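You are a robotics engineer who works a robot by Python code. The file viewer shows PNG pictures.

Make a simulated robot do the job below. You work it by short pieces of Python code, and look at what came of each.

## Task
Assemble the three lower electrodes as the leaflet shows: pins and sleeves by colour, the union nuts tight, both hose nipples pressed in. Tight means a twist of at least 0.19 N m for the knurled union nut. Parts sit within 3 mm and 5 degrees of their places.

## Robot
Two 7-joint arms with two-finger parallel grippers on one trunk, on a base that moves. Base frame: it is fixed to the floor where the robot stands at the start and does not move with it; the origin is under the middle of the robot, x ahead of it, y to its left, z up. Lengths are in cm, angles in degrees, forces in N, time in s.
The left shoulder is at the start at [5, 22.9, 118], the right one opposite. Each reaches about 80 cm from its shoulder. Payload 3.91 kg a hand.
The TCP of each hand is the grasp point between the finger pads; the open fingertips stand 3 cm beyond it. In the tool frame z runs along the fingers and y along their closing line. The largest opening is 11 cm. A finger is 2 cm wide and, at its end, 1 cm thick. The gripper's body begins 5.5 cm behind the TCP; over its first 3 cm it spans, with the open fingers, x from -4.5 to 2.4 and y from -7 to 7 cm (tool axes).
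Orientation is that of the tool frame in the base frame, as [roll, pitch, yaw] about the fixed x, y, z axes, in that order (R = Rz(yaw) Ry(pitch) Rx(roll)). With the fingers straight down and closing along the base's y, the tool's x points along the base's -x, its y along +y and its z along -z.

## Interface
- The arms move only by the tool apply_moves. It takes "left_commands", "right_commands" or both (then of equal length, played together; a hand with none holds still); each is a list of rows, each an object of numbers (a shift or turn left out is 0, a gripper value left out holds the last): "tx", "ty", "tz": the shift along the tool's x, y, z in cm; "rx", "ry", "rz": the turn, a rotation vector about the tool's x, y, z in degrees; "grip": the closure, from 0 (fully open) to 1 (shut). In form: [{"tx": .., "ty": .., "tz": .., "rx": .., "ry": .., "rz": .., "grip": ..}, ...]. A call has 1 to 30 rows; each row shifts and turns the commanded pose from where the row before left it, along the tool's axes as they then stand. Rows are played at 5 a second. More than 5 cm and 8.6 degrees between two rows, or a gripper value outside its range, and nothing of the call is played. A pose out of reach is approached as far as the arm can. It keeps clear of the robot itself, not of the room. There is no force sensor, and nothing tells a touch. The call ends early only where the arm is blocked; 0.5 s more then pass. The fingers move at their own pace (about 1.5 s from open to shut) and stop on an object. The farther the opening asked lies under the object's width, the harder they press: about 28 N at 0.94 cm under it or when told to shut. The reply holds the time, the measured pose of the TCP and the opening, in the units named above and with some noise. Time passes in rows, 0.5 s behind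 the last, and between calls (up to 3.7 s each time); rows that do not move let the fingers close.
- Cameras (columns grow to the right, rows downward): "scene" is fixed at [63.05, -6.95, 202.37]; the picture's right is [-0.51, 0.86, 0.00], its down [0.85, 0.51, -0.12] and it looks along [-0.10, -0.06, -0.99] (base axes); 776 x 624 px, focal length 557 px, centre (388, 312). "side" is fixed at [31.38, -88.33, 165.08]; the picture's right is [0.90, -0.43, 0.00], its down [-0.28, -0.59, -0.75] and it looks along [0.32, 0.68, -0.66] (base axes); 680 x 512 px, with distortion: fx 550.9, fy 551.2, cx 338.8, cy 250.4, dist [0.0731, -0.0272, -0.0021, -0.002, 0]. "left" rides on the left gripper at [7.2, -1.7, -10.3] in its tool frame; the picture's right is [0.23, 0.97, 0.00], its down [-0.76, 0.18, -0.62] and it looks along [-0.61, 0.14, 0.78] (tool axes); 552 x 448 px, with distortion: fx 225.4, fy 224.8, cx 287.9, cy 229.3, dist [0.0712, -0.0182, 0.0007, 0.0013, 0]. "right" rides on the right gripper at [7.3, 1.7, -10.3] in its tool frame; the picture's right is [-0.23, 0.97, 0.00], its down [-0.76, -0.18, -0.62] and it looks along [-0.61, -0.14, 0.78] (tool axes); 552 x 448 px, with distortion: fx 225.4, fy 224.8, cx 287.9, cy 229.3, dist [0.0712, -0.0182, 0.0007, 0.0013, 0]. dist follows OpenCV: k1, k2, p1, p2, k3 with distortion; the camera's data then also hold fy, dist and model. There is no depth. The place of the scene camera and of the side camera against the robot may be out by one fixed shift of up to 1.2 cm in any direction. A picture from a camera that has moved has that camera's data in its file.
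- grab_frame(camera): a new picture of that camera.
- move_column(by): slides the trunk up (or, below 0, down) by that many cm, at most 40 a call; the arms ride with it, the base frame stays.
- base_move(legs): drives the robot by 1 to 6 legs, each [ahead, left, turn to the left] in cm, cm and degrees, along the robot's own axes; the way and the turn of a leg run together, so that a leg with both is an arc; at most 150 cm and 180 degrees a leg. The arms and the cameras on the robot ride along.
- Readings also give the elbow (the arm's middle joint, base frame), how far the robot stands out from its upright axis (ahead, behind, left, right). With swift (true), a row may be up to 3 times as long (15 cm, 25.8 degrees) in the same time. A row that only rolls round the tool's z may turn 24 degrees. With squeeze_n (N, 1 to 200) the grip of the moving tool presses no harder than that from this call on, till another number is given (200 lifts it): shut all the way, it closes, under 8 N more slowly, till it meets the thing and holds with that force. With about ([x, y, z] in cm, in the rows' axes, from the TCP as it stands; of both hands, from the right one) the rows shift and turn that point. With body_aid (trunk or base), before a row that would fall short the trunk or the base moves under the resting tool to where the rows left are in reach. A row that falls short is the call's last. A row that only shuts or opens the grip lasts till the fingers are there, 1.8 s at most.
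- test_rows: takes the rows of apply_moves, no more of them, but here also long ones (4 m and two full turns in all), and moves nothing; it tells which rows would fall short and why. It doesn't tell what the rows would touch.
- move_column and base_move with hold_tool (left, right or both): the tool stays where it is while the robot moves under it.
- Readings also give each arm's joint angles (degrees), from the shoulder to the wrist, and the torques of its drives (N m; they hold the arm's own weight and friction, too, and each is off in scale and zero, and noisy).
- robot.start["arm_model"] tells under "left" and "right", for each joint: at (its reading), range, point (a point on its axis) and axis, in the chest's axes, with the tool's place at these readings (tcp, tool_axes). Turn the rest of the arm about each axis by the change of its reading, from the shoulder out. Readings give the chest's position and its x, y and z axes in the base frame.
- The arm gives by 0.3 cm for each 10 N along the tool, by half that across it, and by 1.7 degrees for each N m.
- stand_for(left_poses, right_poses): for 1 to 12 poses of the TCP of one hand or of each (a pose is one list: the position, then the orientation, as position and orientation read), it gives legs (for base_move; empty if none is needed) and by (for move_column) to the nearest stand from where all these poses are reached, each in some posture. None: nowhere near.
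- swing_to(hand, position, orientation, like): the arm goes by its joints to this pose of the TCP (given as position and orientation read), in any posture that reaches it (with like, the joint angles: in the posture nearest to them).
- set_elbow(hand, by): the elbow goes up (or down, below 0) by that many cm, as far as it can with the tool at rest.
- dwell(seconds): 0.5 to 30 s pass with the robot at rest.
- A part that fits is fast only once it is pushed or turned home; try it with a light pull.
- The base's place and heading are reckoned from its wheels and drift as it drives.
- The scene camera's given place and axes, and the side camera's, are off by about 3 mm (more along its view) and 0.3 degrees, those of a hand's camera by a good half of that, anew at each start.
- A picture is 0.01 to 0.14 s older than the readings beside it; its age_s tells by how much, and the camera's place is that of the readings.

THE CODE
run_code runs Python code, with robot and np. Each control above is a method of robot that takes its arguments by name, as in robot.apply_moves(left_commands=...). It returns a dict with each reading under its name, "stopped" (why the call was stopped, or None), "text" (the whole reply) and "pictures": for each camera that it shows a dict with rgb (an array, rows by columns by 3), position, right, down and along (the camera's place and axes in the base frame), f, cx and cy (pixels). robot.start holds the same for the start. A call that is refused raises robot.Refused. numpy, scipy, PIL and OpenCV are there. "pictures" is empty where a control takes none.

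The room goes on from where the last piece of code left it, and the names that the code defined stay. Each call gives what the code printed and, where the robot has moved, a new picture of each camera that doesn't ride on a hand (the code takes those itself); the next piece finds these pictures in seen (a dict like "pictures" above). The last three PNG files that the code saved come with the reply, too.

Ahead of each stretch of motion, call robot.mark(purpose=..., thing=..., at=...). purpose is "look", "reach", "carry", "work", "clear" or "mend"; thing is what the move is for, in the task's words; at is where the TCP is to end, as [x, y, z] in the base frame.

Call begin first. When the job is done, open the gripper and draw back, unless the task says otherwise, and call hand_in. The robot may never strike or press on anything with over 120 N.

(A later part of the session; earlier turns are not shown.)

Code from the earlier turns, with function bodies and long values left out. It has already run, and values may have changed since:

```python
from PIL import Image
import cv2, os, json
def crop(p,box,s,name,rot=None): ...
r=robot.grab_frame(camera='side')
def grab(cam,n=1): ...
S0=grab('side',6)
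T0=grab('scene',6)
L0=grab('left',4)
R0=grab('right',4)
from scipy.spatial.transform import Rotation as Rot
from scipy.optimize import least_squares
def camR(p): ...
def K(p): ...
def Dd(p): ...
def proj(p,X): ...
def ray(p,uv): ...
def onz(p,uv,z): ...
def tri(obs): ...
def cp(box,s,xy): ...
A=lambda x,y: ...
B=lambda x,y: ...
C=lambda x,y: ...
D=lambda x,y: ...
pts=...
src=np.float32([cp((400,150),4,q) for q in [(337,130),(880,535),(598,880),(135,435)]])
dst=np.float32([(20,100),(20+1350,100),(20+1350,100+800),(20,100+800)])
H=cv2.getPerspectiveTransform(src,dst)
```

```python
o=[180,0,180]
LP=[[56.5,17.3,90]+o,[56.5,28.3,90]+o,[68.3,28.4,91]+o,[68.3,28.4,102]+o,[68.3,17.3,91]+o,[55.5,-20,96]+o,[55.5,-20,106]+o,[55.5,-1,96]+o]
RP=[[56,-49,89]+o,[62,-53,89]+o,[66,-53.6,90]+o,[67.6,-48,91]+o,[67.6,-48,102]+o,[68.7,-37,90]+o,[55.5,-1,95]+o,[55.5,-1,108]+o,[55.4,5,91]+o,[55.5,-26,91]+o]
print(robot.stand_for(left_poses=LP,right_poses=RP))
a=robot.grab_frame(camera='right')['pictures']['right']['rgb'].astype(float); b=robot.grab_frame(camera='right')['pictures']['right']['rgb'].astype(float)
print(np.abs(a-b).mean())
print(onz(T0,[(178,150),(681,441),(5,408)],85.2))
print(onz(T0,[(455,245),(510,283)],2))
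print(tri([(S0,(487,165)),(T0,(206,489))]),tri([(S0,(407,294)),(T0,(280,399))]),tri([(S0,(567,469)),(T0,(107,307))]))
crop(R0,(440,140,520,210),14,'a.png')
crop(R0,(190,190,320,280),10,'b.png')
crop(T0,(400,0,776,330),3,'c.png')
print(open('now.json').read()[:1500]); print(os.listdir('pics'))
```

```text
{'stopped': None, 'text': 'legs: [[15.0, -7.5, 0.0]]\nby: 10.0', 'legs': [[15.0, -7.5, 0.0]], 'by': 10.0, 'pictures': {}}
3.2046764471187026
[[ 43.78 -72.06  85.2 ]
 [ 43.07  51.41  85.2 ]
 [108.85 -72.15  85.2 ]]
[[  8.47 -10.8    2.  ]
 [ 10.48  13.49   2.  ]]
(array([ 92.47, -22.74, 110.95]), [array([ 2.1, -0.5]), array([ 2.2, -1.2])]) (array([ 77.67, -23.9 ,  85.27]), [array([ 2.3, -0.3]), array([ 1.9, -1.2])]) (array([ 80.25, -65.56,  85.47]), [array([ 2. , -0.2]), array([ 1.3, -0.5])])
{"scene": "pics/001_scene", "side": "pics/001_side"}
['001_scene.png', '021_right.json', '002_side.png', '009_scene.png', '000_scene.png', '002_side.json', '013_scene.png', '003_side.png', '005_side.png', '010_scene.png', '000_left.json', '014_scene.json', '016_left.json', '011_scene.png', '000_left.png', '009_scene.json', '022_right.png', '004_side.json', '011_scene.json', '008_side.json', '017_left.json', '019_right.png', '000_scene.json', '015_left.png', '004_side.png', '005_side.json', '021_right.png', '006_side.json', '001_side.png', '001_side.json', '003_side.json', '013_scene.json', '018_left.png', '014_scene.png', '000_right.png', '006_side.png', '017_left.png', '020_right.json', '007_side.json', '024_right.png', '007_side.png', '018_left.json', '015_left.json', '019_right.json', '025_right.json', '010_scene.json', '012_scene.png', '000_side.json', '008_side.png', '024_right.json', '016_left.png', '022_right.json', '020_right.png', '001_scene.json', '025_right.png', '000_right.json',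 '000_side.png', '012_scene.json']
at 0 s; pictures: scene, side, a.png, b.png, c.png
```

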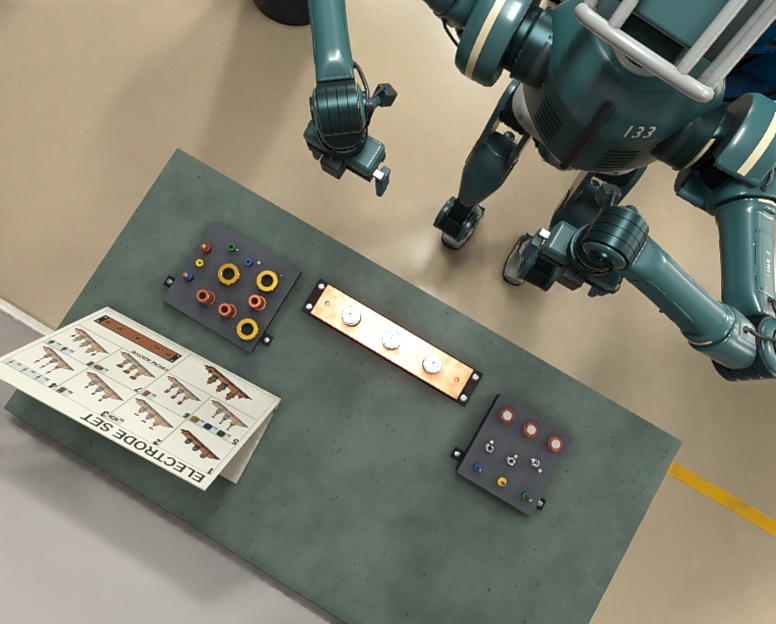

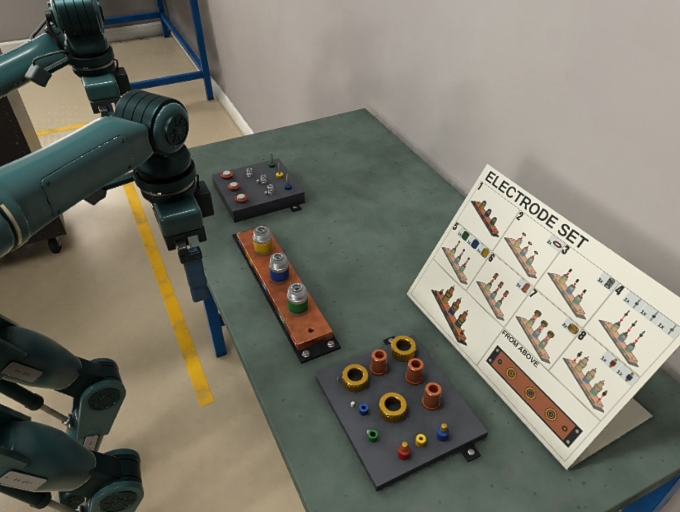

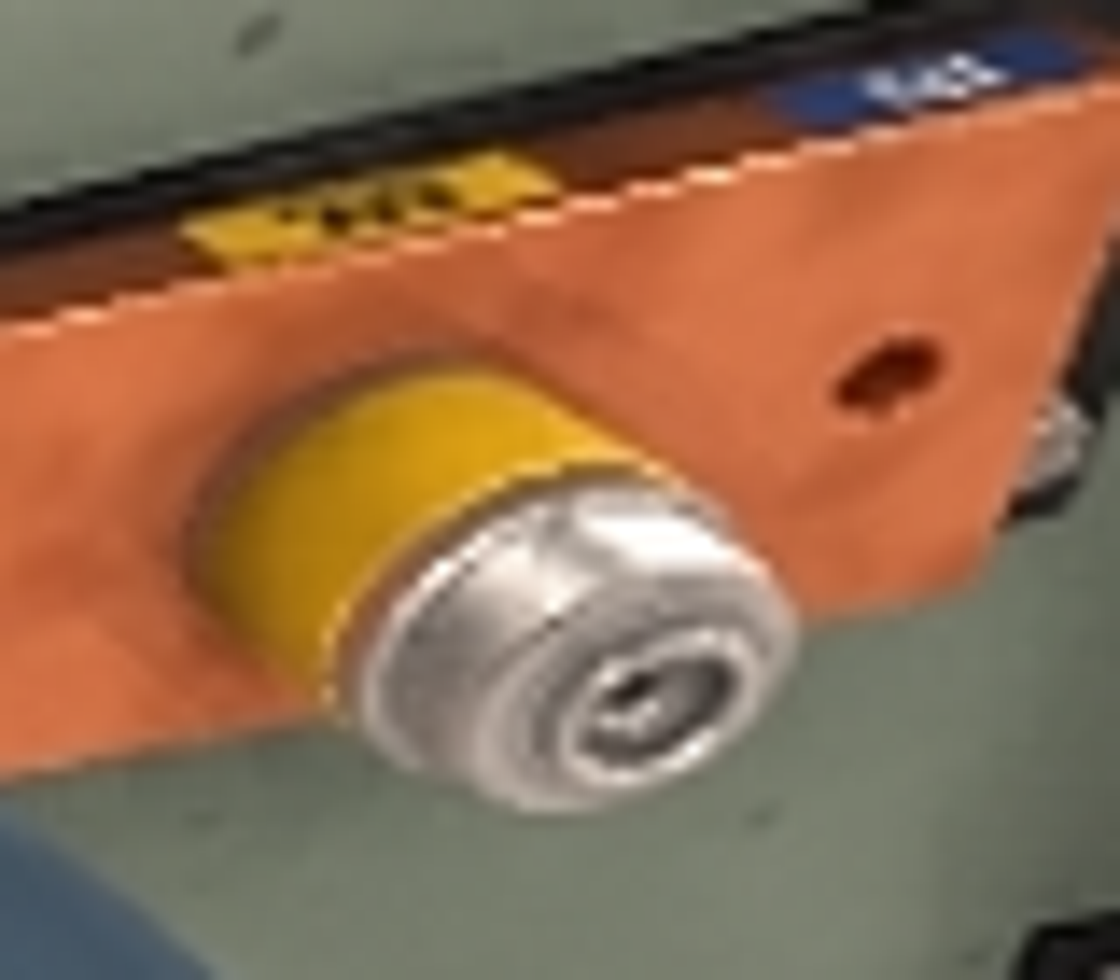

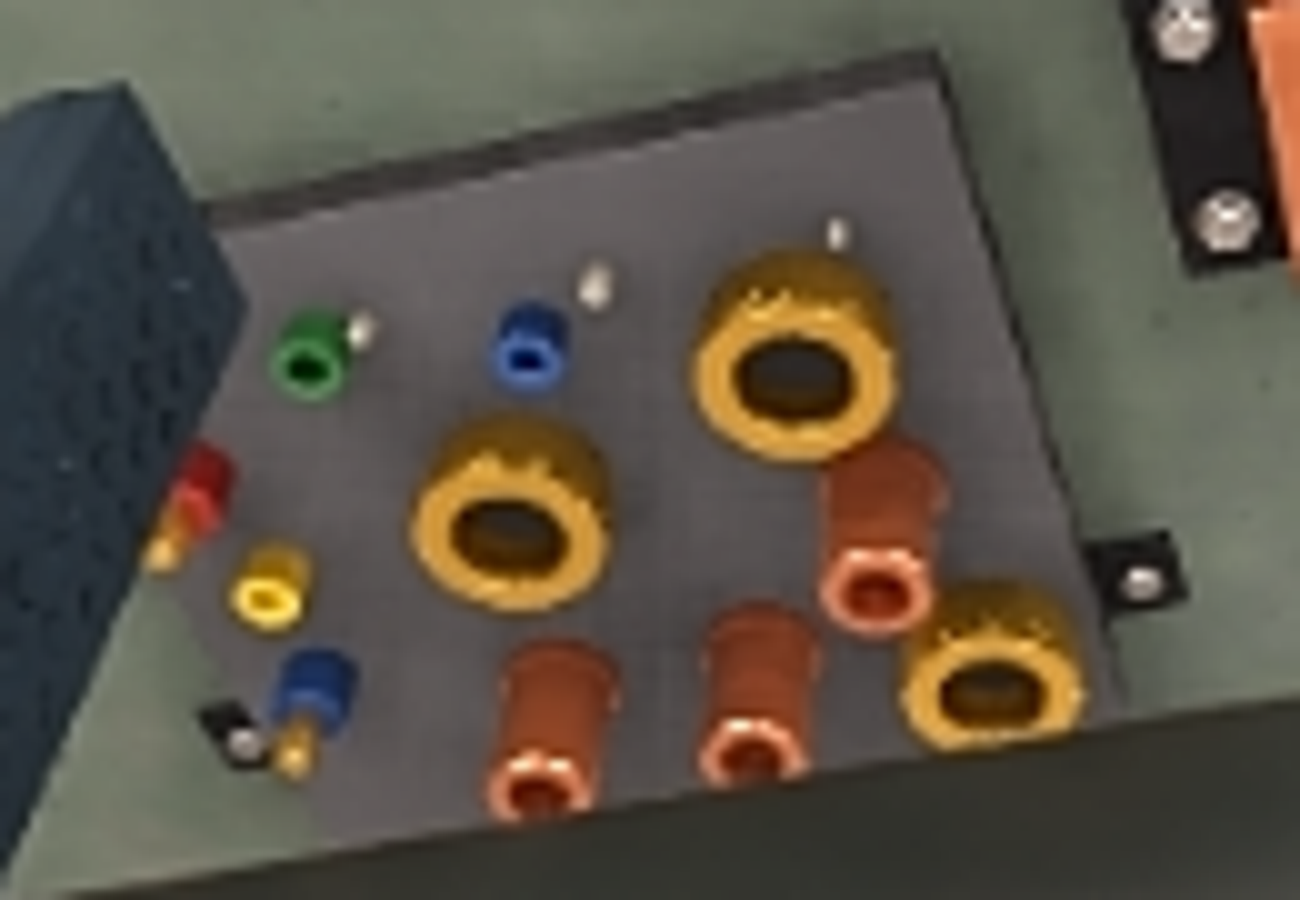

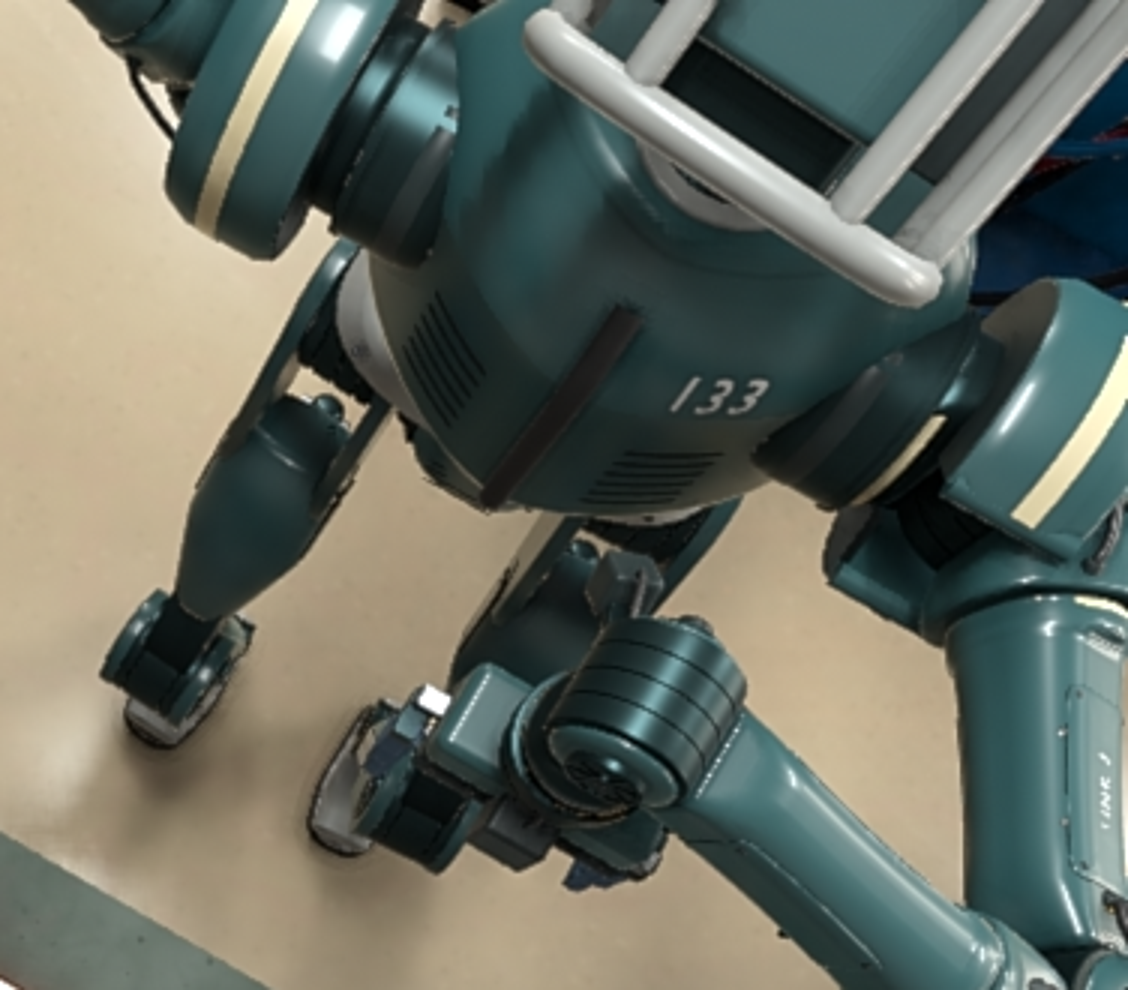

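```python
AM=robot.start['arm_model']
def fk(h,q,full=False):
    m=AM[h]; R=np.eye(3); t=np.zeros(3); pts=[]; axs=[]
    for i in range(7):
        p=R@np.array(m['point'][i])+t; a=R@np.array(m['axis'][i]); a/=np.linalg.norm(a)
        pts.append(p); axs.append(a)
        Ri=Rot.from_rotvec(a*np.radians(q[i]-m['at'][i])).as_matrix()
        R=Ri@R; t=Ri@(t-p)+p
    P=R@np.array(m['tcp'])+t; M=R@np.array(m['tool_axes']).T
    return (P,M,np.array(pts),np.array(axs)) if full else (P,M)
RD=np.diag([-1.,1,-1])
def Ryaw(a): return Rot.from_euler('z',a,degrees=True).as_matrix()@RD
def ik(h,P,M,q0):
    rg=np.array(AM[h]['range']); mid=rg.mean(1); hw=(rg[:,1]-rg[:,0])/2
    def f(q):
        p,m=fk(h,q)
        return np.r_[(p-P)*3,Rot.from_matrix(m@M.T).as_rotvec()*150,((q-mid)/hw)**5*.5]
    s=least_squares(f,np.clip(q0,rg[:,0]+1,rg[:,1]-1),bounds=(rg[:,0],rg[:,1]))
    return s.x,np.linalg.norm(s.fun[:6])
for st in [(15,-7.5,128),(19,-10,128),(19,-10,123),(19,-10,118)]:
    print(st)
    for h,PP in (('left',LP),('right',RP)):
        for p in PP:
            q,e=ik(h,np.array(p[:3])-st,RD,np.array(AM[h]['at']))
            print(' ',h,p[:3],np.round(q),round(e,2))
```

```text
(15, -7.5, 128)
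  left [56.5, 17.3, 90] [  67.   53.  -97.  103. -110.   70. -126.] 0.0
  left [56.5, 28.3, 90] [  67.   65.  -96.   98. -104.   65. -144.] 0.0
  left [68.3, 28.4, 91] [  73.   47.  -96.   67.  -94.   69. -159.] 0.0
  left [68.3, 28.4, 102] [  86.   52.  -96.   76.  -90.   80. -156.] 0.0
  left [68.3, 17.3, 91] [  74.   37.  -97.   72.  -98.   70. -143.] 0.0
  left [55.5, -20, 96] [  76.   -8.  -97.   72. -102.   81.  -98.] 0.0
  left [55.5, -20, 106] [ 92.  -7. -98.  77. -86.  82. -96.] 0.0
  left [55.5, -1, 96] [  79.   26. -101.  103. -103.   77. -101.] 0.0
  right [56, -49, 89] [ -66.  142.    1.   94.  -45.   21. -172.] 2.51
  right [62, -53, 89] [ -66.  135.   10.   85.  -52.   33. -172.] 13.12
  right [66, -53.6, 90] [ -66.  136.   13.   81.  -52.   37. -172.] 18.77
  right [67.6, -48, 91] [ -66.  146.   10.   81.  -42.   36. -172.] 15.98
  right [67.6, -48, 102] [ -66.  136.   31.   74.  -57.   58. -169.] 0.01
  right [68.7, -37, 90] [ -66.  147.   21.   89.  -57.   37. -153.] 23.21
  right [55.5, -1, 95] [-66. 147.  54. 122. -84.  54. -98.] 62.42
  right [55.5, -1, 108] [-66. 147.  69. 119. -76.  68. -99.] 48.65
  right [55.4, 5, 91] [-66. 147.  53. 124. -86.  51. -97.] 82.67
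  right [55.5, -26, 91] [ -66.  147.   29.  114.  -88.   38. -111.] 16.24
(19, -10, 128)
  left [56.5, 17.3, 90] [  64.   61.  -95.  111. -113.   69. -125.] 0.0
  left [56.5, 28.3, 90] [  63.   73.  -94.  104. -106.   63. -145.] 0.0
  left [68.3, 28.4, 91] [  72.   56.  -96.   77.  -96.   67. -157.] 0.0
  left [68.3, 28.4, 102] [  85.   61.  -96.   86.  -92.   80. -155.] 0.0
  left [68.3, 17.3, 91] [  73.   46.  -97.   84. -101.   69. -140.] 0.0
  left [55.5, -20, 96] [  77.   -3. -100.   86. -102.   80.  -89.] 0.0
  left [55.5, -20, 106] [  94.   -2. -100.   91.  -86.   80.  -87.] 0.0
  left [55.5, -1, 96] [  78.   32. -102.  114. -107.   78.  -96.] 0.0
  right [56, -49, 89] [ -66.  132.    9.  103.  -81.   26. -143.] 0.01
  right [62, -53, 89] [ -66.  139.    4.   90.  -48.   26. -172.] 5.42
  right [66, -53.6, 90] [ -66.  138.    9.   86.  -49.   33. -172.] 9.77
  right [67.6, -48, 91] [ -66.  147.    8.   86.  -41.   31. -171.] 8.17
  right [67.6, -48, 102] [ -59.  132.   28.   88.  -64.   55. -159.] 0.01
  right [68.7, -37, 90] [ -66.  147.   22.   96.  -64.   36. -143.] 18.57
  right [55.5, -1, 95] [-66. 147.  55. 127. -86.  54. -93.] 66.8
  right [55.5, -1, 108] [-66. 147.  71. 124. -76.  68. -94.] 53.38
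  right [55.4, 5, 91] [-66. 147.  54. 128. -88.  51. -92.] 87.26
  right [55.5, -26, 91] [ -66.  147.   30.  121.  -96.   39. -100.] 17.85
(19, -10, 123)
  left [56.5, 17.3, 90] [  71.   64.  -95.  116. -108.   74. -125.] 0.0
  left [56.5, 28.3, 90] [  68.   77.  -91.  109. -103.   70. -145.] 0.0
  left [68.3, 28.4, 91] [  77.   59.  -95.   82.  -94.   73. -156.] 0.0
  left [68.3, 28.4, 102] [  93.   62.  -98.   87.  -88.   85. -155.] 0.0
  left [68.3, 17.3, 91] [  78.   49.  -97.   89.  -98.   74. -138.] 0.0
  left [55.5, -20, 96] [  86.   -2. -100.   89.  -94.   80.  -88.] 0.0
  left [55.5, -20, 106] [103.  -2. -99.  91. -77.  80. -89.] 0.0
  left [55.5, -1, 96] [  87.   33. -102.  117.  -99.   79.  -95.] 0.0
  right [56, -49, 89] [ -55.  125.   10.  109.  -83.   37. -144.] 0.01
  right [62, -53, 89] [ -63.  127.   17.   91.  -67.   41. -163.] 0.01
  right [66, -53.6, 90] [ -66.  133.   18.   81.  -55.   43. -172.] 0.02
  right [67.6, -48, 91] [ -66.  139.   21.   84.  -56.   43. -163.] 0.02
  right [67.6, -48, 102] [ -54.  130.   31.   89.  -65.   63. -159.] 0.01
  right [68.7, -37, 90] [ -66.  147.   27.   93.  -63.   42. -144.] 7.71
  right [55.5, -1, 95] [-66. 147.  61. 126. -82.  59. -93.] 60.65
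  right [55.5, -1, 108] [-66. 147.  78. 122. -73.  74. -94.] 50.59
  right [55.4, 5, 91] [-66. 147.  59. 127. -84.  56. -92.] 80.78
  right [55.5, -26, 91] [ -66.  147.   37.  121.  -92.   46. -101.] 7.29
(19, -10, 118)
  left [56.5, 17.3, 90] [  79.   66.  -96.  120. -102.   79. -125.] 0.0
  left [56.5, 28.3, 90] [  74.   80.  -90.  113.  -99.   77. -146.] 0.0
  left [68.3, 28.4, 91] [  84.   61.  -96.   85.  -92.   79. -155.] 0.0
  left [68.3, 28.4, 102] [ 102.   61. -102.   87.  -84.   89. -155.] 0.0
  left [68.3, 17.3, 91] [  85.   50.  -98.   92.  -93.   79. -138.] 0.0
  left [55.5, -20, 96] [  94.   -2. -100.   91.  -86.   80.  -87.] 0.0
  left [55.5, -20, 106] [111.  -2. -99.  90. -68.  81. -91.] 0.0
  left [55.5, -1, 96] [  96.   33. -103.  119.  -90.   79.  -95.] 0.0
  right [56, -49, 89] [ -44.  118.   11.  113.  -83.   49. -146.] 0.0
  right [62, -53, 89] [ -54.  122.   19.   95.  -70.   51. -161.] 0.01
  right [66, -53.6, 90] [ -60.  127.   24.   85.  -64.   53. -167.] 0.01
  right [67.6, -48, 91] [ -61.  133.   27.   88.  -63.   53. -160.] 0.01
  right [67.6, -48, 102] [ -50.  128.   36.   89.  -65.   72. -159.] 0.0
  right [68.7, -37, 90] [ -66.  145.   34.   91.  -65.   51. -143.] 0.01
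  right [55.5, -1, 95] [-66. 147.  67. 125. -79.  65. -94.] 55.71
  right [55.5, -1, 108] [-66. 147.  84. 120. -70.  80. -94.] 49.26
  right [55.4, 5, 91] [-66. 147.  65. 126. -81.  60. -93.] 75.35
  right [55.5, -26, 91] [ -66.  145.   45.  122.  -87.   54. -102.] 0.01
at 0 s; pictures: none, as the robot has not moved
```

```python
rng=np.random.default_rng(0)
rg=np.array(AM['right']['range'])
st=np.array((18,-9,118))
sols=[]
for i in range(40):
    q,e=ik('right',np.array([55.5,-10,96])-st,RD,rng.uniform(rg[:,0],rg[:,1]))
    if e<0.05 and not any(np.abs(q-s).max()<5 for s in sols): sols.append(q)
for s in sols:
    print('sol',np.round(s))
    for p in RP:
        q,e=ik('right',np.array(p[:3])-st,RD,s); print('   ',p[:3],np.round(q),round(e,2),fk('right',q,True)[2][3]+st)
```

```text
sol [  96.   18. -102.  108.   92.  -79.   89.]
    [56, -49, 89] [ 66.  80. -82. 109.  81. -77.  30.] 0.0 [ 29.9  -62.07 115.24]
    [62, -53, 89] [ 73.  72. -86.  91.  84. -77.  19.] 0.0 [ 33.78 -60.86 114.78]
    [66, -53.6, 90] [ 78.  66. -90.  81.  87. -79.  15.] 0.0 [ 37.11 -59.42 114.99]
    [67.6, -48, 91] [ 82.  61. -93.  84.  87. -80.  24.] 0.0 [ 39.75 -57.94 115.45]
    [67.6, -48, 102] [ 103.   61. -103.   86.   96.  -89.   23.] 0.0 [ 39.29 -58.14 121.36]
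    [68.7, -37, 90] [ 82.  49. -95.  87.  85. -79.  39.] 0.0 [ 44.6  -54.01 114.84]
    [55.5, -1, 95] [  93.    1. -100.   93.   92.  -80.   91.] 0.0 [ 54.02 -30.6  119.12]
    [55.5, -1, 108] [112.   1. -97.  91. 112. -84.  86.] 0.0 [ 51.8  -30.73 129.6 ]
    [55.4, 5, 91] [ 82. -10. -97.  79.  84. -83.  89.] 0.0 [ 52.93 -24.73 113.76]
    [55.5, -26, 91] [ 84.  48. -99. 120.  80. -80.  73.] 0.0 [ 45.03 -53.66 115.44]
sol [  97.   17. -102.  107.  -87.   78.  -91.]
    [56, -49, 89] [  73.   80.  -90.  109.  -99.   75. -149.] 0.0 [ 30.07 -62.07 115.82]
    [62, -53, 89] [  78.   72.  -93.   91.  -94.   76. -160.] 0.0 [ 33.99 -60.86 115.6 ]
    [66, -53.6, 90] [  81.   66.  -94.   81.  -92.   77. -165.] 0.0 [ 37.25 -59.41 115.61]
    [67.6, -48, 91] [  84.   61.  -96.   84.  -92.   79. -156.] 0.0 [ 39.85 -57.92 115.97]
    [67.6, -48, 102] [ 102.   61. -101.   86.  -84.   90. -156.] 0.0 [ 39.3  -58.17 121.03]
    [68.7, -37, 90] [  84.   49.  -97.   87.  -94.   78. -141.] 0.0 [ 44.72 -53.97 115.43]
    [55.5, -1, 95] [  93.    1. -101.   93.  -87.   79.  -89.] 0.0 [ 54.   -30.53 119.47]
    [55.5, -1, 108] [ 115.    1. -100.   91.  -65.   81.  -95.] 0.0 [ 51.31 -30.54 130.72]
    [55.4, 5, 91] [ 83. -10. -97.  79. -96.  83. -91.] 0.0 [ 52.96 -24.69 114.07]
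    [55.5, -26, 91] [  85.   48. -100.  120. -100.   80. -107.] 0.0 [ 45.1  -53.62 115.75]
at 0 s; pictures: none, as the robot has not moved
```

```python
robot.mark(purpose='reach',thing='O-ring on the left tray',at=[52.4,-1.4,117.3])
r=robot.base_move(legs=[[18,-9,0]])
print(r['text'])
L1=grab('left',6); R1=grab('right',6)
for p in (L1,R1): print({k:v for k,v in p.items() if k!='rgb'})
crop(L1,(0,0,552,300),3,'a.png'); crop(R1,(0,0,552,300),3,'b.png')
last=r
```

```text
clock: 1.9
left_position: [52.64, -1.27, 117.4]
left_orientation: [179.9, -0.1, -179.9]
left_opening: 10.97
left_joint angles: [99.2, 25.8, -64.1, 111.0, -70.1, 114.2, -88.6]
left_joint torques: [8.19, 1.73, 3.58, -2.15, 0.06, 0.01, -0.09]
left_elbow: [51.26, 25.54, 123.55]
right_position: [55.77, -38.98, 116.78]
right_orientation: [-179.9, 0.0, -179.9]
right_opening: 11.0
right_joint angles: [-19.3, 126.3, 35.9, 111.2, -54.1, 88.0, -142.0]
right_joint torques: [8.19, 6.25, 4.96, -3.4, 0.03, 0.0, -0.04]
right_elbow: [31.21, -56.31, 135.73]
trunk travel left (down, up): [-40.0, 10.3]
robot x, y, heading: [18.26, -9.23, 0.0]
stands out: [42.4, 29.5, 41.4, 54.7]
chest position: [18.18, -9.03, 118.03]
chest axes: [[1.0, 0.0008, -0.0002], [-0.0008, 1.0, 0.0001], [0.0002, -0.0001, 1.0]]
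{'position': array([ 45.28,  -3.07, 127.74]), 'right': array([-0.23,  0.97,  0.  ]), 'down': array([0.76, 0.18, 0.62]), 'along': array([ 0.61,  0.14, -0.78]), 'f': 225.4, 'cx': 287.9, 'cy': 229.3, 'fy': 224.8, 'dist': array([ 0.07, -0.02,  0.  ,  0.  ,  0.  ]), 'model': 'radial', 'age_s': 0.043, 'reading': {'stopped': None, 'text': 'taken', 'taken': ''}}
{'position': array([ 48.6, -37.1, 127.2]), 'right': array([ 0.23,  0.97, -0.  ]), 'down': array([ 0.76, -0.18,  0.62]), 'along': array([ 0.61, -0.14, -0.78]), 'f': 225.4, 'cx': 287.9, 'cy': 229.3, 'fy': 224.8, 'dist': array([ 0.07, -0.02,  0.  ,  0.  ,  0.  ]), 'model': 'radial', 'age_s': 0.036, 'reading': {'stopped': None, 'text': 'taken', 'taken': ''}}
at 2 s; pictures: scene, side, a.png, b.png
```

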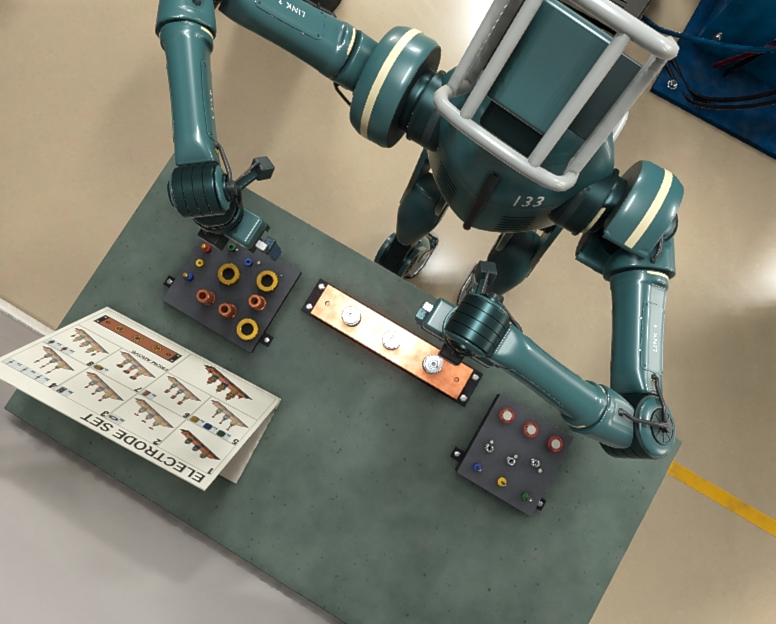

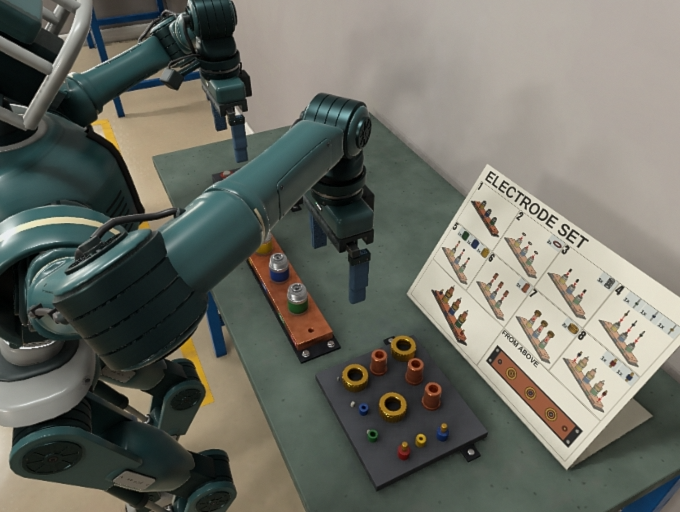

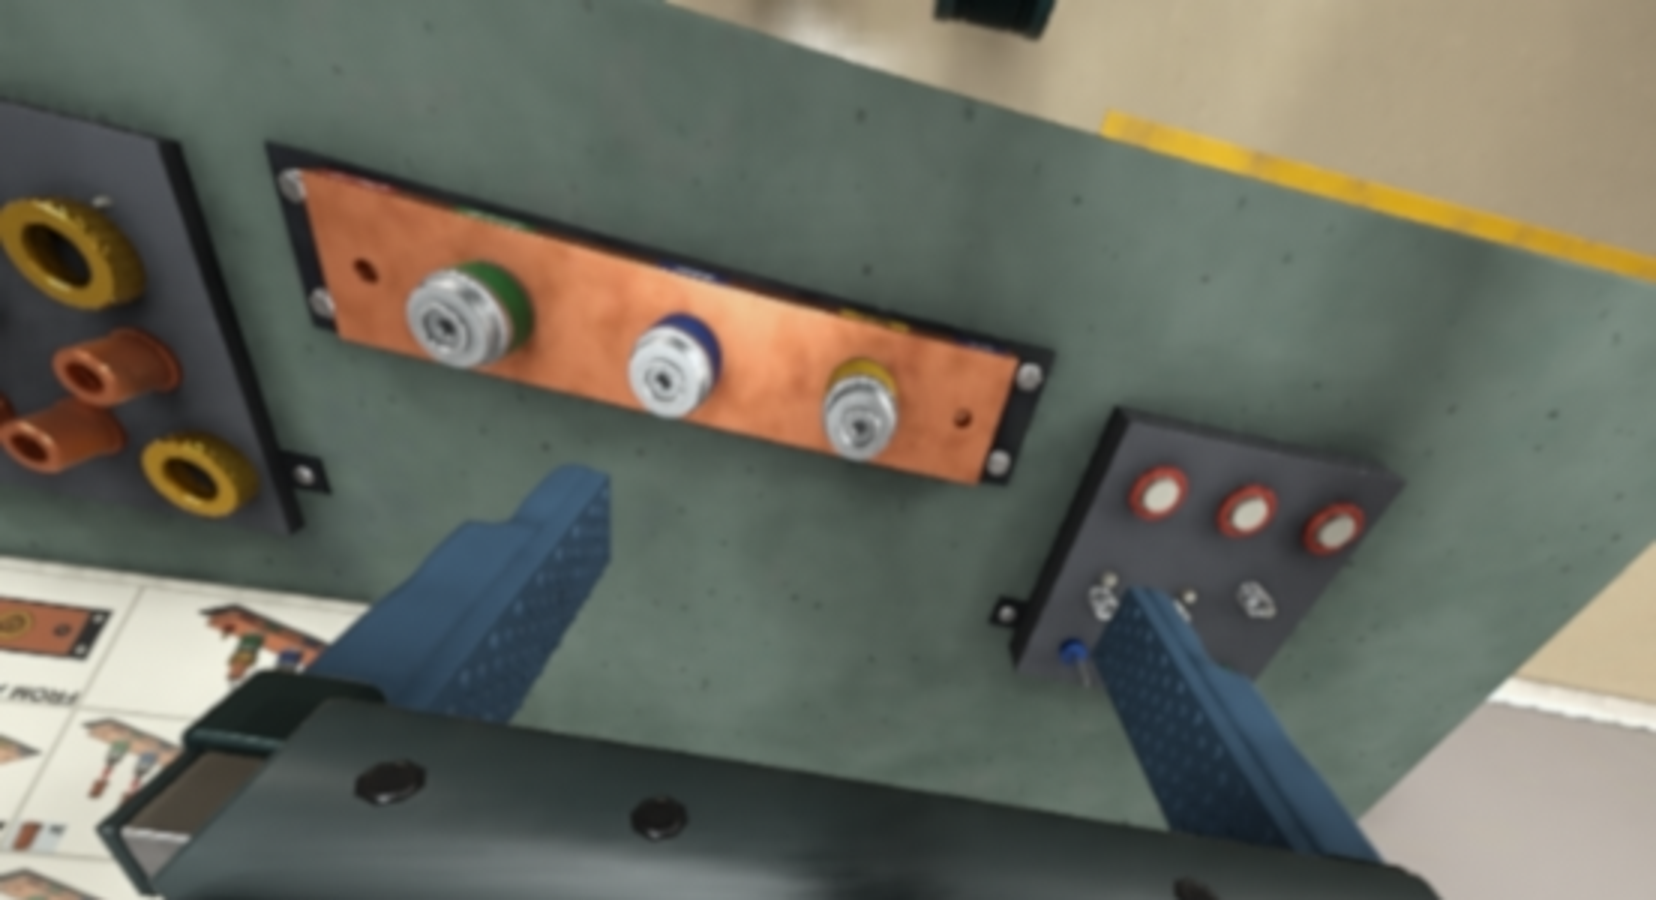

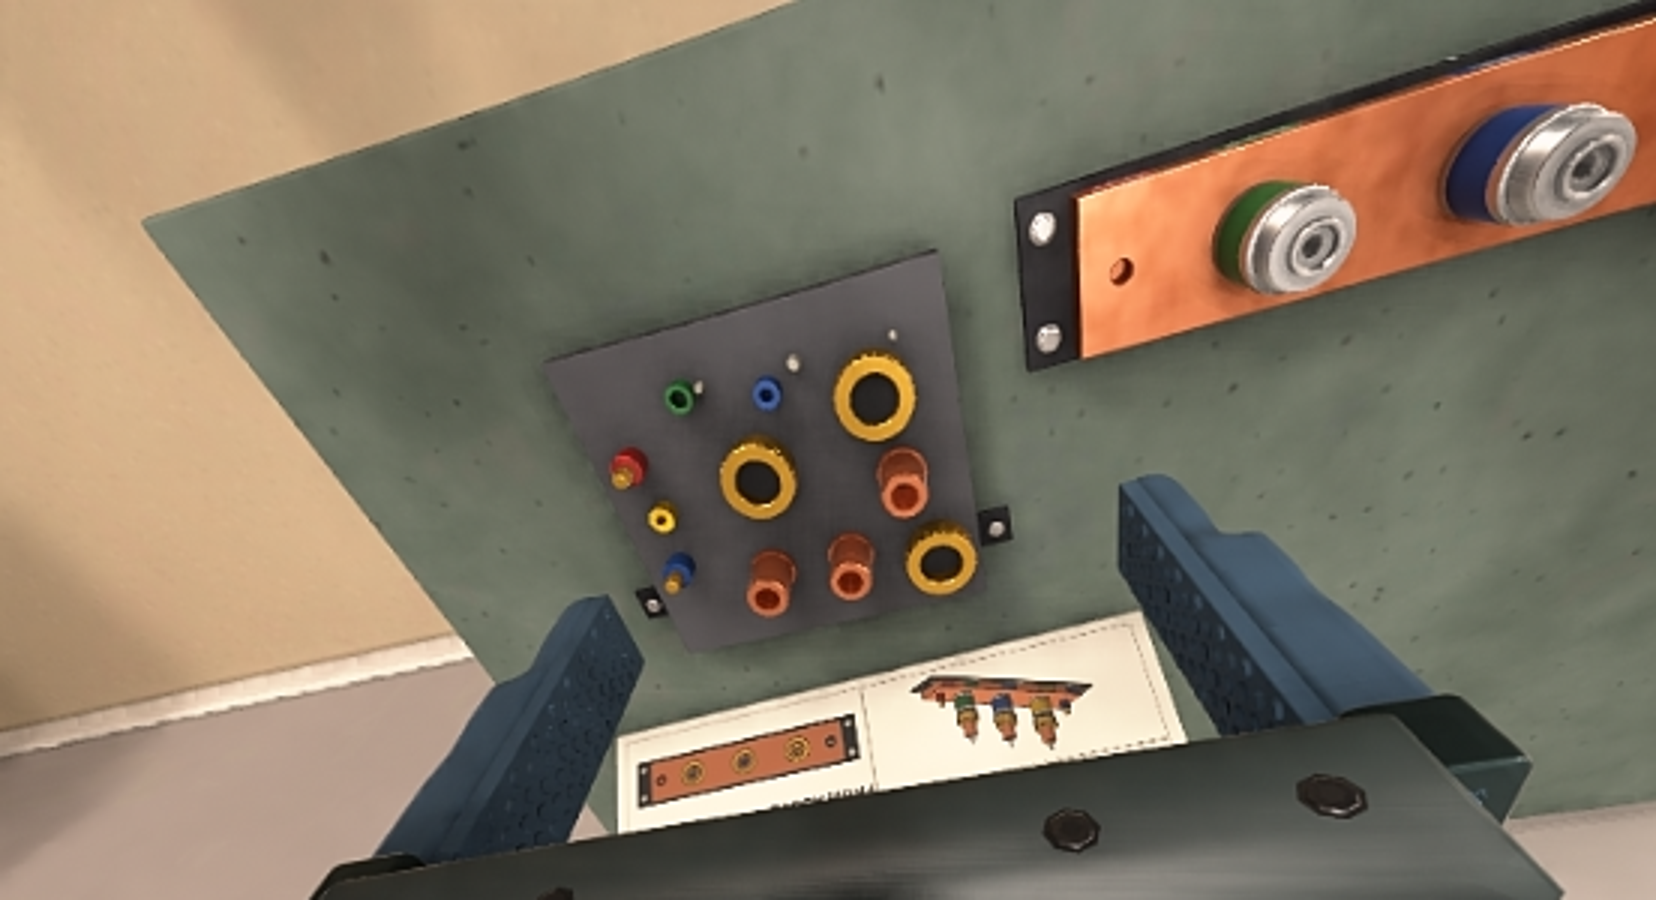

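```python
def Rrd(o): return Rot.from_euler('xyz',o,degrees=True).as_matrix()
for p,rr,h in ((L0,robot.start,'left'),(L1,last,'left'),(R0,robot.start,'right'),(R1,last,'right')):
    M=Rrd(rr[h+'_orientation']); P0=np.array(rr[h+'_position'])
    print(h,M.T@(p['position']-P0), np.round((camR(p)@M).ravel(),4).tolist())
def overlay(p,box,s,name=None,pts=(),curves=(),gamma=None):
    im=Image.fromarray(p['rgb']).crop(box); im=np.array(im.resize((int(im.width*s),int(im.height*s)),Image.BICUBIC))
    if gamma: im=(255*(im/255.)**gamma).astype(np.uint8)
    im=np.ascontiguousarray(im)
    tf=lambda uv:((np.atleast_2d(uv)+.5-np.array(box[:2]))*s-.5)
    for uv in pts:
        for q in tf(uv): cv2.drawMarker(im,(int(round(q[0])),int(round(q[1]))),(255,0,255),cv2.MARKER_CROSS,10,1)
    cols=[(0,255,255),(255,0,255),(0,255,0),(255,255,0),(255,80,80),(255,255,255)]
    for i,uv in enumerate(curves):
        for q in tf(uv): cv2.circle(im,(int(q[0]*16),int(q[1]*16)),20,cols[i%6],-1,cv2.LINE_AA,4)
    if name: Image.fromarray(im).save(name)
    return im
ims=[]
for p,h in ((L1,'left'),(R1,'right')):
    M=Rrd(last[h+'_orientation']); P0=np.array(last[h+'_position']); row=[]
    for sy in (-1,1):
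        X=np.array([[sx,sy*5.5+sy*t,3] for sx in (-1,1) for t in (0,1)])@M.T+P0
        uv=proj(p,X); c=uv.mean(0).astype(int); box=(c[0]-30,c[1]-25,c[0]+30,c[1]+35); print(h,box,uv.round(1).tolist())
        row.append(overlay(p,box,12,pts=[uv],gamma=.7))
    ims.append(np.hstack(row))
Image.fromarray(np.vstack(ims)).save('a.png')
```

```text
left [  7.45  -1.62 -10.37] [0.2278, 0.9737, 0.0016, -0.7596, 0.1787, -0.6253, -0.6092, 0.1412, 0.7804]
left [  7.38  -1.77 -10.33] [0.2264, 0.974, 0.0011, -0.761, 0.1777, -0.6239, -0.6079, 0.1404, 0.7815]
right [  7.16   1.88 -10.25] [-0.2285, 0.9735, -0.0019, -0.7611, -0.1798, -0.6232, -0.6071, -0.1409, 0.782]
right [  7.17   1.87 -10.42] [-0.2287, 0.9735, -0.0012, -0.7618, -0.1798, -0.6224, -0.6061, -0.1415, 0.7827]
left (np.int64(165), np.int64(148), np.int64(225), np.int64(208)) [[204.2, 189.9], [188.1, 186.7], [204.0, 161.1], [186.4, 157.2]]
left (np.int64(342), np.int64(185), np.int64(402), np.int64(245)) [[359.3, 220.5], [372.2, 222.9], [372.0, 197.1], [386.0, 200.0]]
right (np.int64(171), np.int64(182), np.int64(231), np.int64(242)) [[214.7, 218.2], [201.8, 220.8], [201.8, 194.7], [188.0, 197.6]]
right (np.int64(348), np.int64(145), np.int64(408), np.int64(205)) [[370.1, 186.9], [386.3, 183.6], [370.1, 157.7], [387.8, 153.6]]
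at 2 s; pictures: a.png
```

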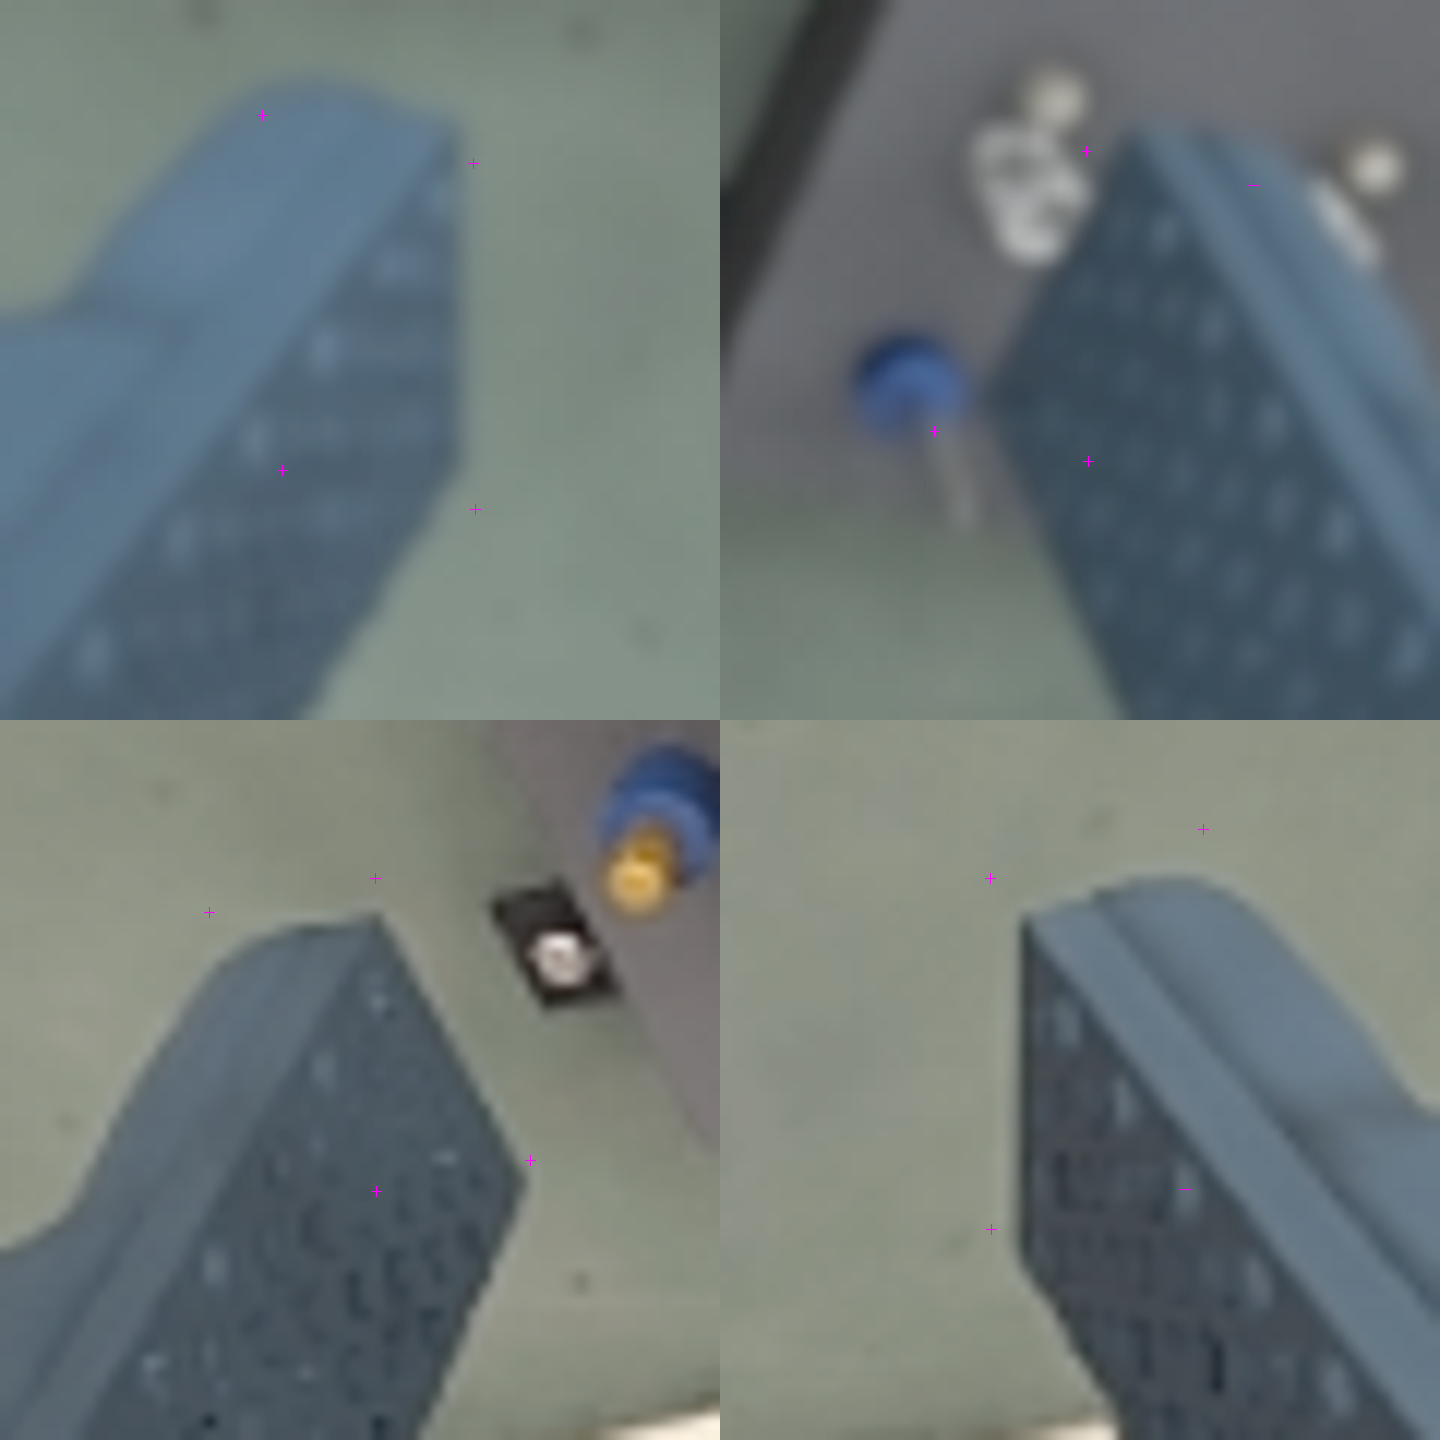

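```python
MR={}; 
for h,ps in (('left',((L0,robot.start),(L1,last))),('right',((R0,robot.start),(R1,last)))):
    Ms=[camR(p)@Rrd(rr[h+'_orientation']) for p,rr in ps]; U,_,Vt=np.linalg.svd(sum(Ms)); MR[h]=U@Vt
INTR={k:L1[k] for k in('f','fy','cx','cy','dist')}
def mkcam(pos,Rm,base=INTR): 
    d={k:base[k] for k in('f','fy','cx','cy','dist') if k in base}; d.update(position=np.array(pos,float),right=Rm[0],down=Rm[1],along=Rm[2]); return d
FC={'left':np.array([[203,157.7],[202.8,186.7],[375.7,195.2],[364,217.8]]),'right':np.array([[201.9,197.5],[214.5,220.1],[372.75,160.75],[372.5,189.7]])}
MT={}
for h in FC:
    def f(v):
        X=np.array([[v[3],-5.5,3],[-v[3],-5.5,3],[v[3],5.5,3],[-v[3],5.5,3]])
        return np.r_[(proj(mkcam(v[:3],Rot.from_rotvec(v[4:]).as_matrix()@MR[h]),X)-FC[h]).ravel()/.3,v[4:]/np.radians(.15)]
    s=least_squares(f,[7.2,0,-10.3,1,0,0,0]); print(h,s.x[:4].round(3).tolist(),np.degrees(s.x[4:]),s.fun); MT[h]=s.x[:3]
E=lambda x,y:cp((0,0),3,(x,y)); F=lambda x,y:cp((0,0),2.4,(x,y)); G_=lambda x,y:cp((190,190),10,(x,y))
OB={'S':{k:v[0] for k,v in pts.items()},'T':{k:v[1] for k,v in pts.items()}}
OB['T'].update(holeL=D(1226,678),boltL1=D(1301,667),boltL2=D(1254,751),boltTL=C(119,516),boltTR=D(467,519))
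OB['S'].update(boltTL=A(572,404))
OB['L1']={k:E(*v) for k,v in dict(holeR=(365,270),boltR1=(292,184),boltR2=(322,302),holeL=(962,418),boltL1=(1029,376),boltL2=(998,462),peg1=(1162,494),peg2=(1250,512),peg3=(1337,530),boltTL=(1006,613),boltTR=(304,475),nut1=(57,252),nut3=(192,478),cap1=(85,378),G=(443,326),B=(663,379),Y=(858,427)).items()}
OB['R1']={k:E(*v) for k,v in dict(holeR=(1121,270),boltR1=(1042,227),boltR2=(1048,337),G=(1317,243),B=(1593,163),nut1=(875,398),nut2=(758,482),nut3=(940,563),cap1=(904,495),cap2=(850,581),cap3=(768,598),slB=(766,396),slG=(679,398),slY=(661,520),nipR=(622,478),nipB=(673,585),boltTR=(996,528),boltT=(653,605),trayR=(545,364),trayR3=(936,252)).items()}
OB['R0']={k:G_(*v) for k,v in dict(boltR1=(1184,28),boltR2=(1228,220),nut1=(795,380),nut2=(510,537),nut3=(992,696),cap1=(877,592),cap2=(753,760),cap3=(541,795),slB=(524,358),slG=(308,368),slY=(267,597),nipR=(163,552),nipB=(291,763),boltTR=(1141,581),boltT=(243,743),trayR3=(938,80)).items()}
OB['R0'].update(holeL=cp((440,140),14,(888,375)),Y=cp((440,140),14,(655,705)),holeR=F(784,489),G=F(875,512),boltTL=F(1244,507))
OB['L0']={k:F(*v) for k,v in dict(holeR=(219,443),holeL=(611,514),boltL1=(653,487),boltL2=(644,531),peg1=(737,561),peg2=(794,571),peg3=(851,580),boltTL=(671,611),G=(258,496),Y=(529,540),nut1=(31,441),nut3=(114,550)).items()}
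names=sorted({k for o_ in OB.values() for k in o_})
CAM0={'S':S0,'T':T0}
def hcam(h,P0,M,dr=np.zeros(3)): return mkcam(P0+M@MT[h],Rot.from_rotvec(dr).as_matrix()@MR[h]@M.T)
POSE={'L0':('left',robot.start),'L1':('left',last),'R0':('right',robot.start),'R1':('right',last)}
X0=np.array([tri([({'S':S0,'T':T0,'L0':L0,'L1':L1,'R0':R0,'R1':R1}[c],OB[c][k]) for c in OB if k in OB[c]])[0] for k in names])
def cams(v):
    out={}
    for i,c in enumerate('ST'):
        out[c]=mkcam(CAM0[c]['position']+v[6*i:6*i+3]+v[12:15],Rot.from_rotvec(v[6*i+3:6*i+6]).as_matrix()@camR(CAM0[c]),CAM0[c])
    for i,(c,(h,rr)) in enumerate(POSE.items()):
        w=v[24+6*i:30+6*i]; P0=np.array(rr[h+'_position'])+w[:3]; M=Rot.from_rotvec(w[3:]).as_matrix()@Rrd(rr[h+'_orientation'])
        if c[1]=='0':
            Q=Rot.from_rotvec([0,0,v[23]]).as_matrix(); P0=Q@P0+[v[21],v[22],0]; M=Q@M
        out[c]=hcam(h,P0,M,v[15:18] if h=='left' else v[18:21])
    return out
d=np.radians
sg=np.r_[[.4]*3,[d(.3)]*3,[.4]*3,[d(.3)]*3,[.7]*3,[d(.2)]*6,.3,.3,d(.3),([.06]*3+[d(.07)]*3)*4]
def f(v):
    cs=cams(v); X=v[48:].reshape(-1,3); res=[v[:48]/sg]
    for c in OB:
        ks=list(OB[c]); res.append(((proj(cs[c],X[[names.index(k) for k in ks]])-np.array([OB[c][k] for k in ks]))/.4).ravel())
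    return np.concatenate(res)
s=least_squares(f,np.r_[np.zeros(48),X0.ravel()],loss='soft_l1')
print(s.fun[:48], np.sqrt((s.fun[48:]**2).mean())*.4)
W={k:x for k,x in zip(names,s.x[48:].reshape(-1,3))}; CS=cams(s.x); BA0=s
for k in names: print(k,W[k])
```

```text
left [6.993, -1.802, -10.016, 0.941] [-0.02 -0.   -0.12] [-0.82  0.8   0.96 -1.28  1.51 -0.15 -1.71  0.62 -0.14 -0.01 -0.77]
right [7.227, 1.808, -10.121, 0.972] [ 0.03 -0.02  0.18] [ 0.04 -0.22  0.13  1.13 -0.03  0.16 -0.13 -0.97  0.17 -0.12  1.19]
[ 0.87 -0.85  0.25 -0.11 -0.61 -0.27 -0.31  0.82 -0.35 -0.3   0.62  0.82  0.81 -0.03 -0.15  0.14  1.65 -0.73  0.17  0.3  -1.24  0.49  0.14  0.4  -0.38  0.26
  2.54 -0.64 -0.47 -0.23 -0.25 -0.4  -0.84  0.52  0.28 -0.13  0.5  -0.23 -0.65 -0.04 -0.01 -0.02  0.1   0.37  0.28  0.08  0.01 -0.3 ] 0.24513785001727958
B [ 56.32 -10.55  92.96]
G [ 56.44 -20.04  92.98]
Y [56.32 -1.07 92.96]
boltL1 [53.75  8.18 85.59]
boltL2 [58.74  8.2  85.66]
boltR1 [ 54.03 -29.39  85.69]
boltR2 [ 59.02 -29.36  85.65]
boltT [ 69.8  -57.6   85.38]
boltTL [69.22 12.8  85.2 ]
boltTR [ 69.62 -33.22  85.27]
cap1 [ 63.97 -38.47  90.2 ]
cap2 [ 68.52 -42.75  90.25]
cap3 [ 68.52 -48.08  90.19]
holeL [56.31  4.92 87.23]
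holeR [ 56.55 -26.06  87.24]
nipB [ 66.79 -53.89  89.29]
nipR [ 59.79 -53.9   89.23]
nut1 [ 59.06 -39.06  88.26]
nut2 [ 62.   -46.69  88.3 ]
nut3 [ 69.65 -37.13  88.25]
peg1 [57.38 16.95 89.35]
peg2 [57.34 22.4  89.4 ]
peg3 [57.28 27.89 89.38]
pinB [69.15 17.02 88.82]
pinBtop [69.18 16.98 92.22]
pinG [69.05 28.   88.7 ]
pinGtop [69.17 28.08 92.02]
pinY [69.1  22.53 88.96]
pinYtop [69.18 22.52 92.31]
slB [ 57.73 -44.83  87.56]
slG [ 56.85 -49.55  87.54]
slY [ 63.14 -53.42  87.59]
sp1 [64.74 17.02 90.06]
sp2 [64.72 21.88 89.98]
sp3 [62.56 26.15 89.99]
trayL [54.39 13.91 87.94]
trayL2 [72.19 14.16 88.06]
trayL3 [71.95 30.88 88.  ]
trayL4 [54.26 30.82 87.9 ]
trayR [ 53.92 -56.43  85.91]
trayR2 [ 73.73 -56.32  86.09]
trayR3 [ 53.75 -34.65  85.95]
at 2 s; pictures: none, as the robot has not moved
```

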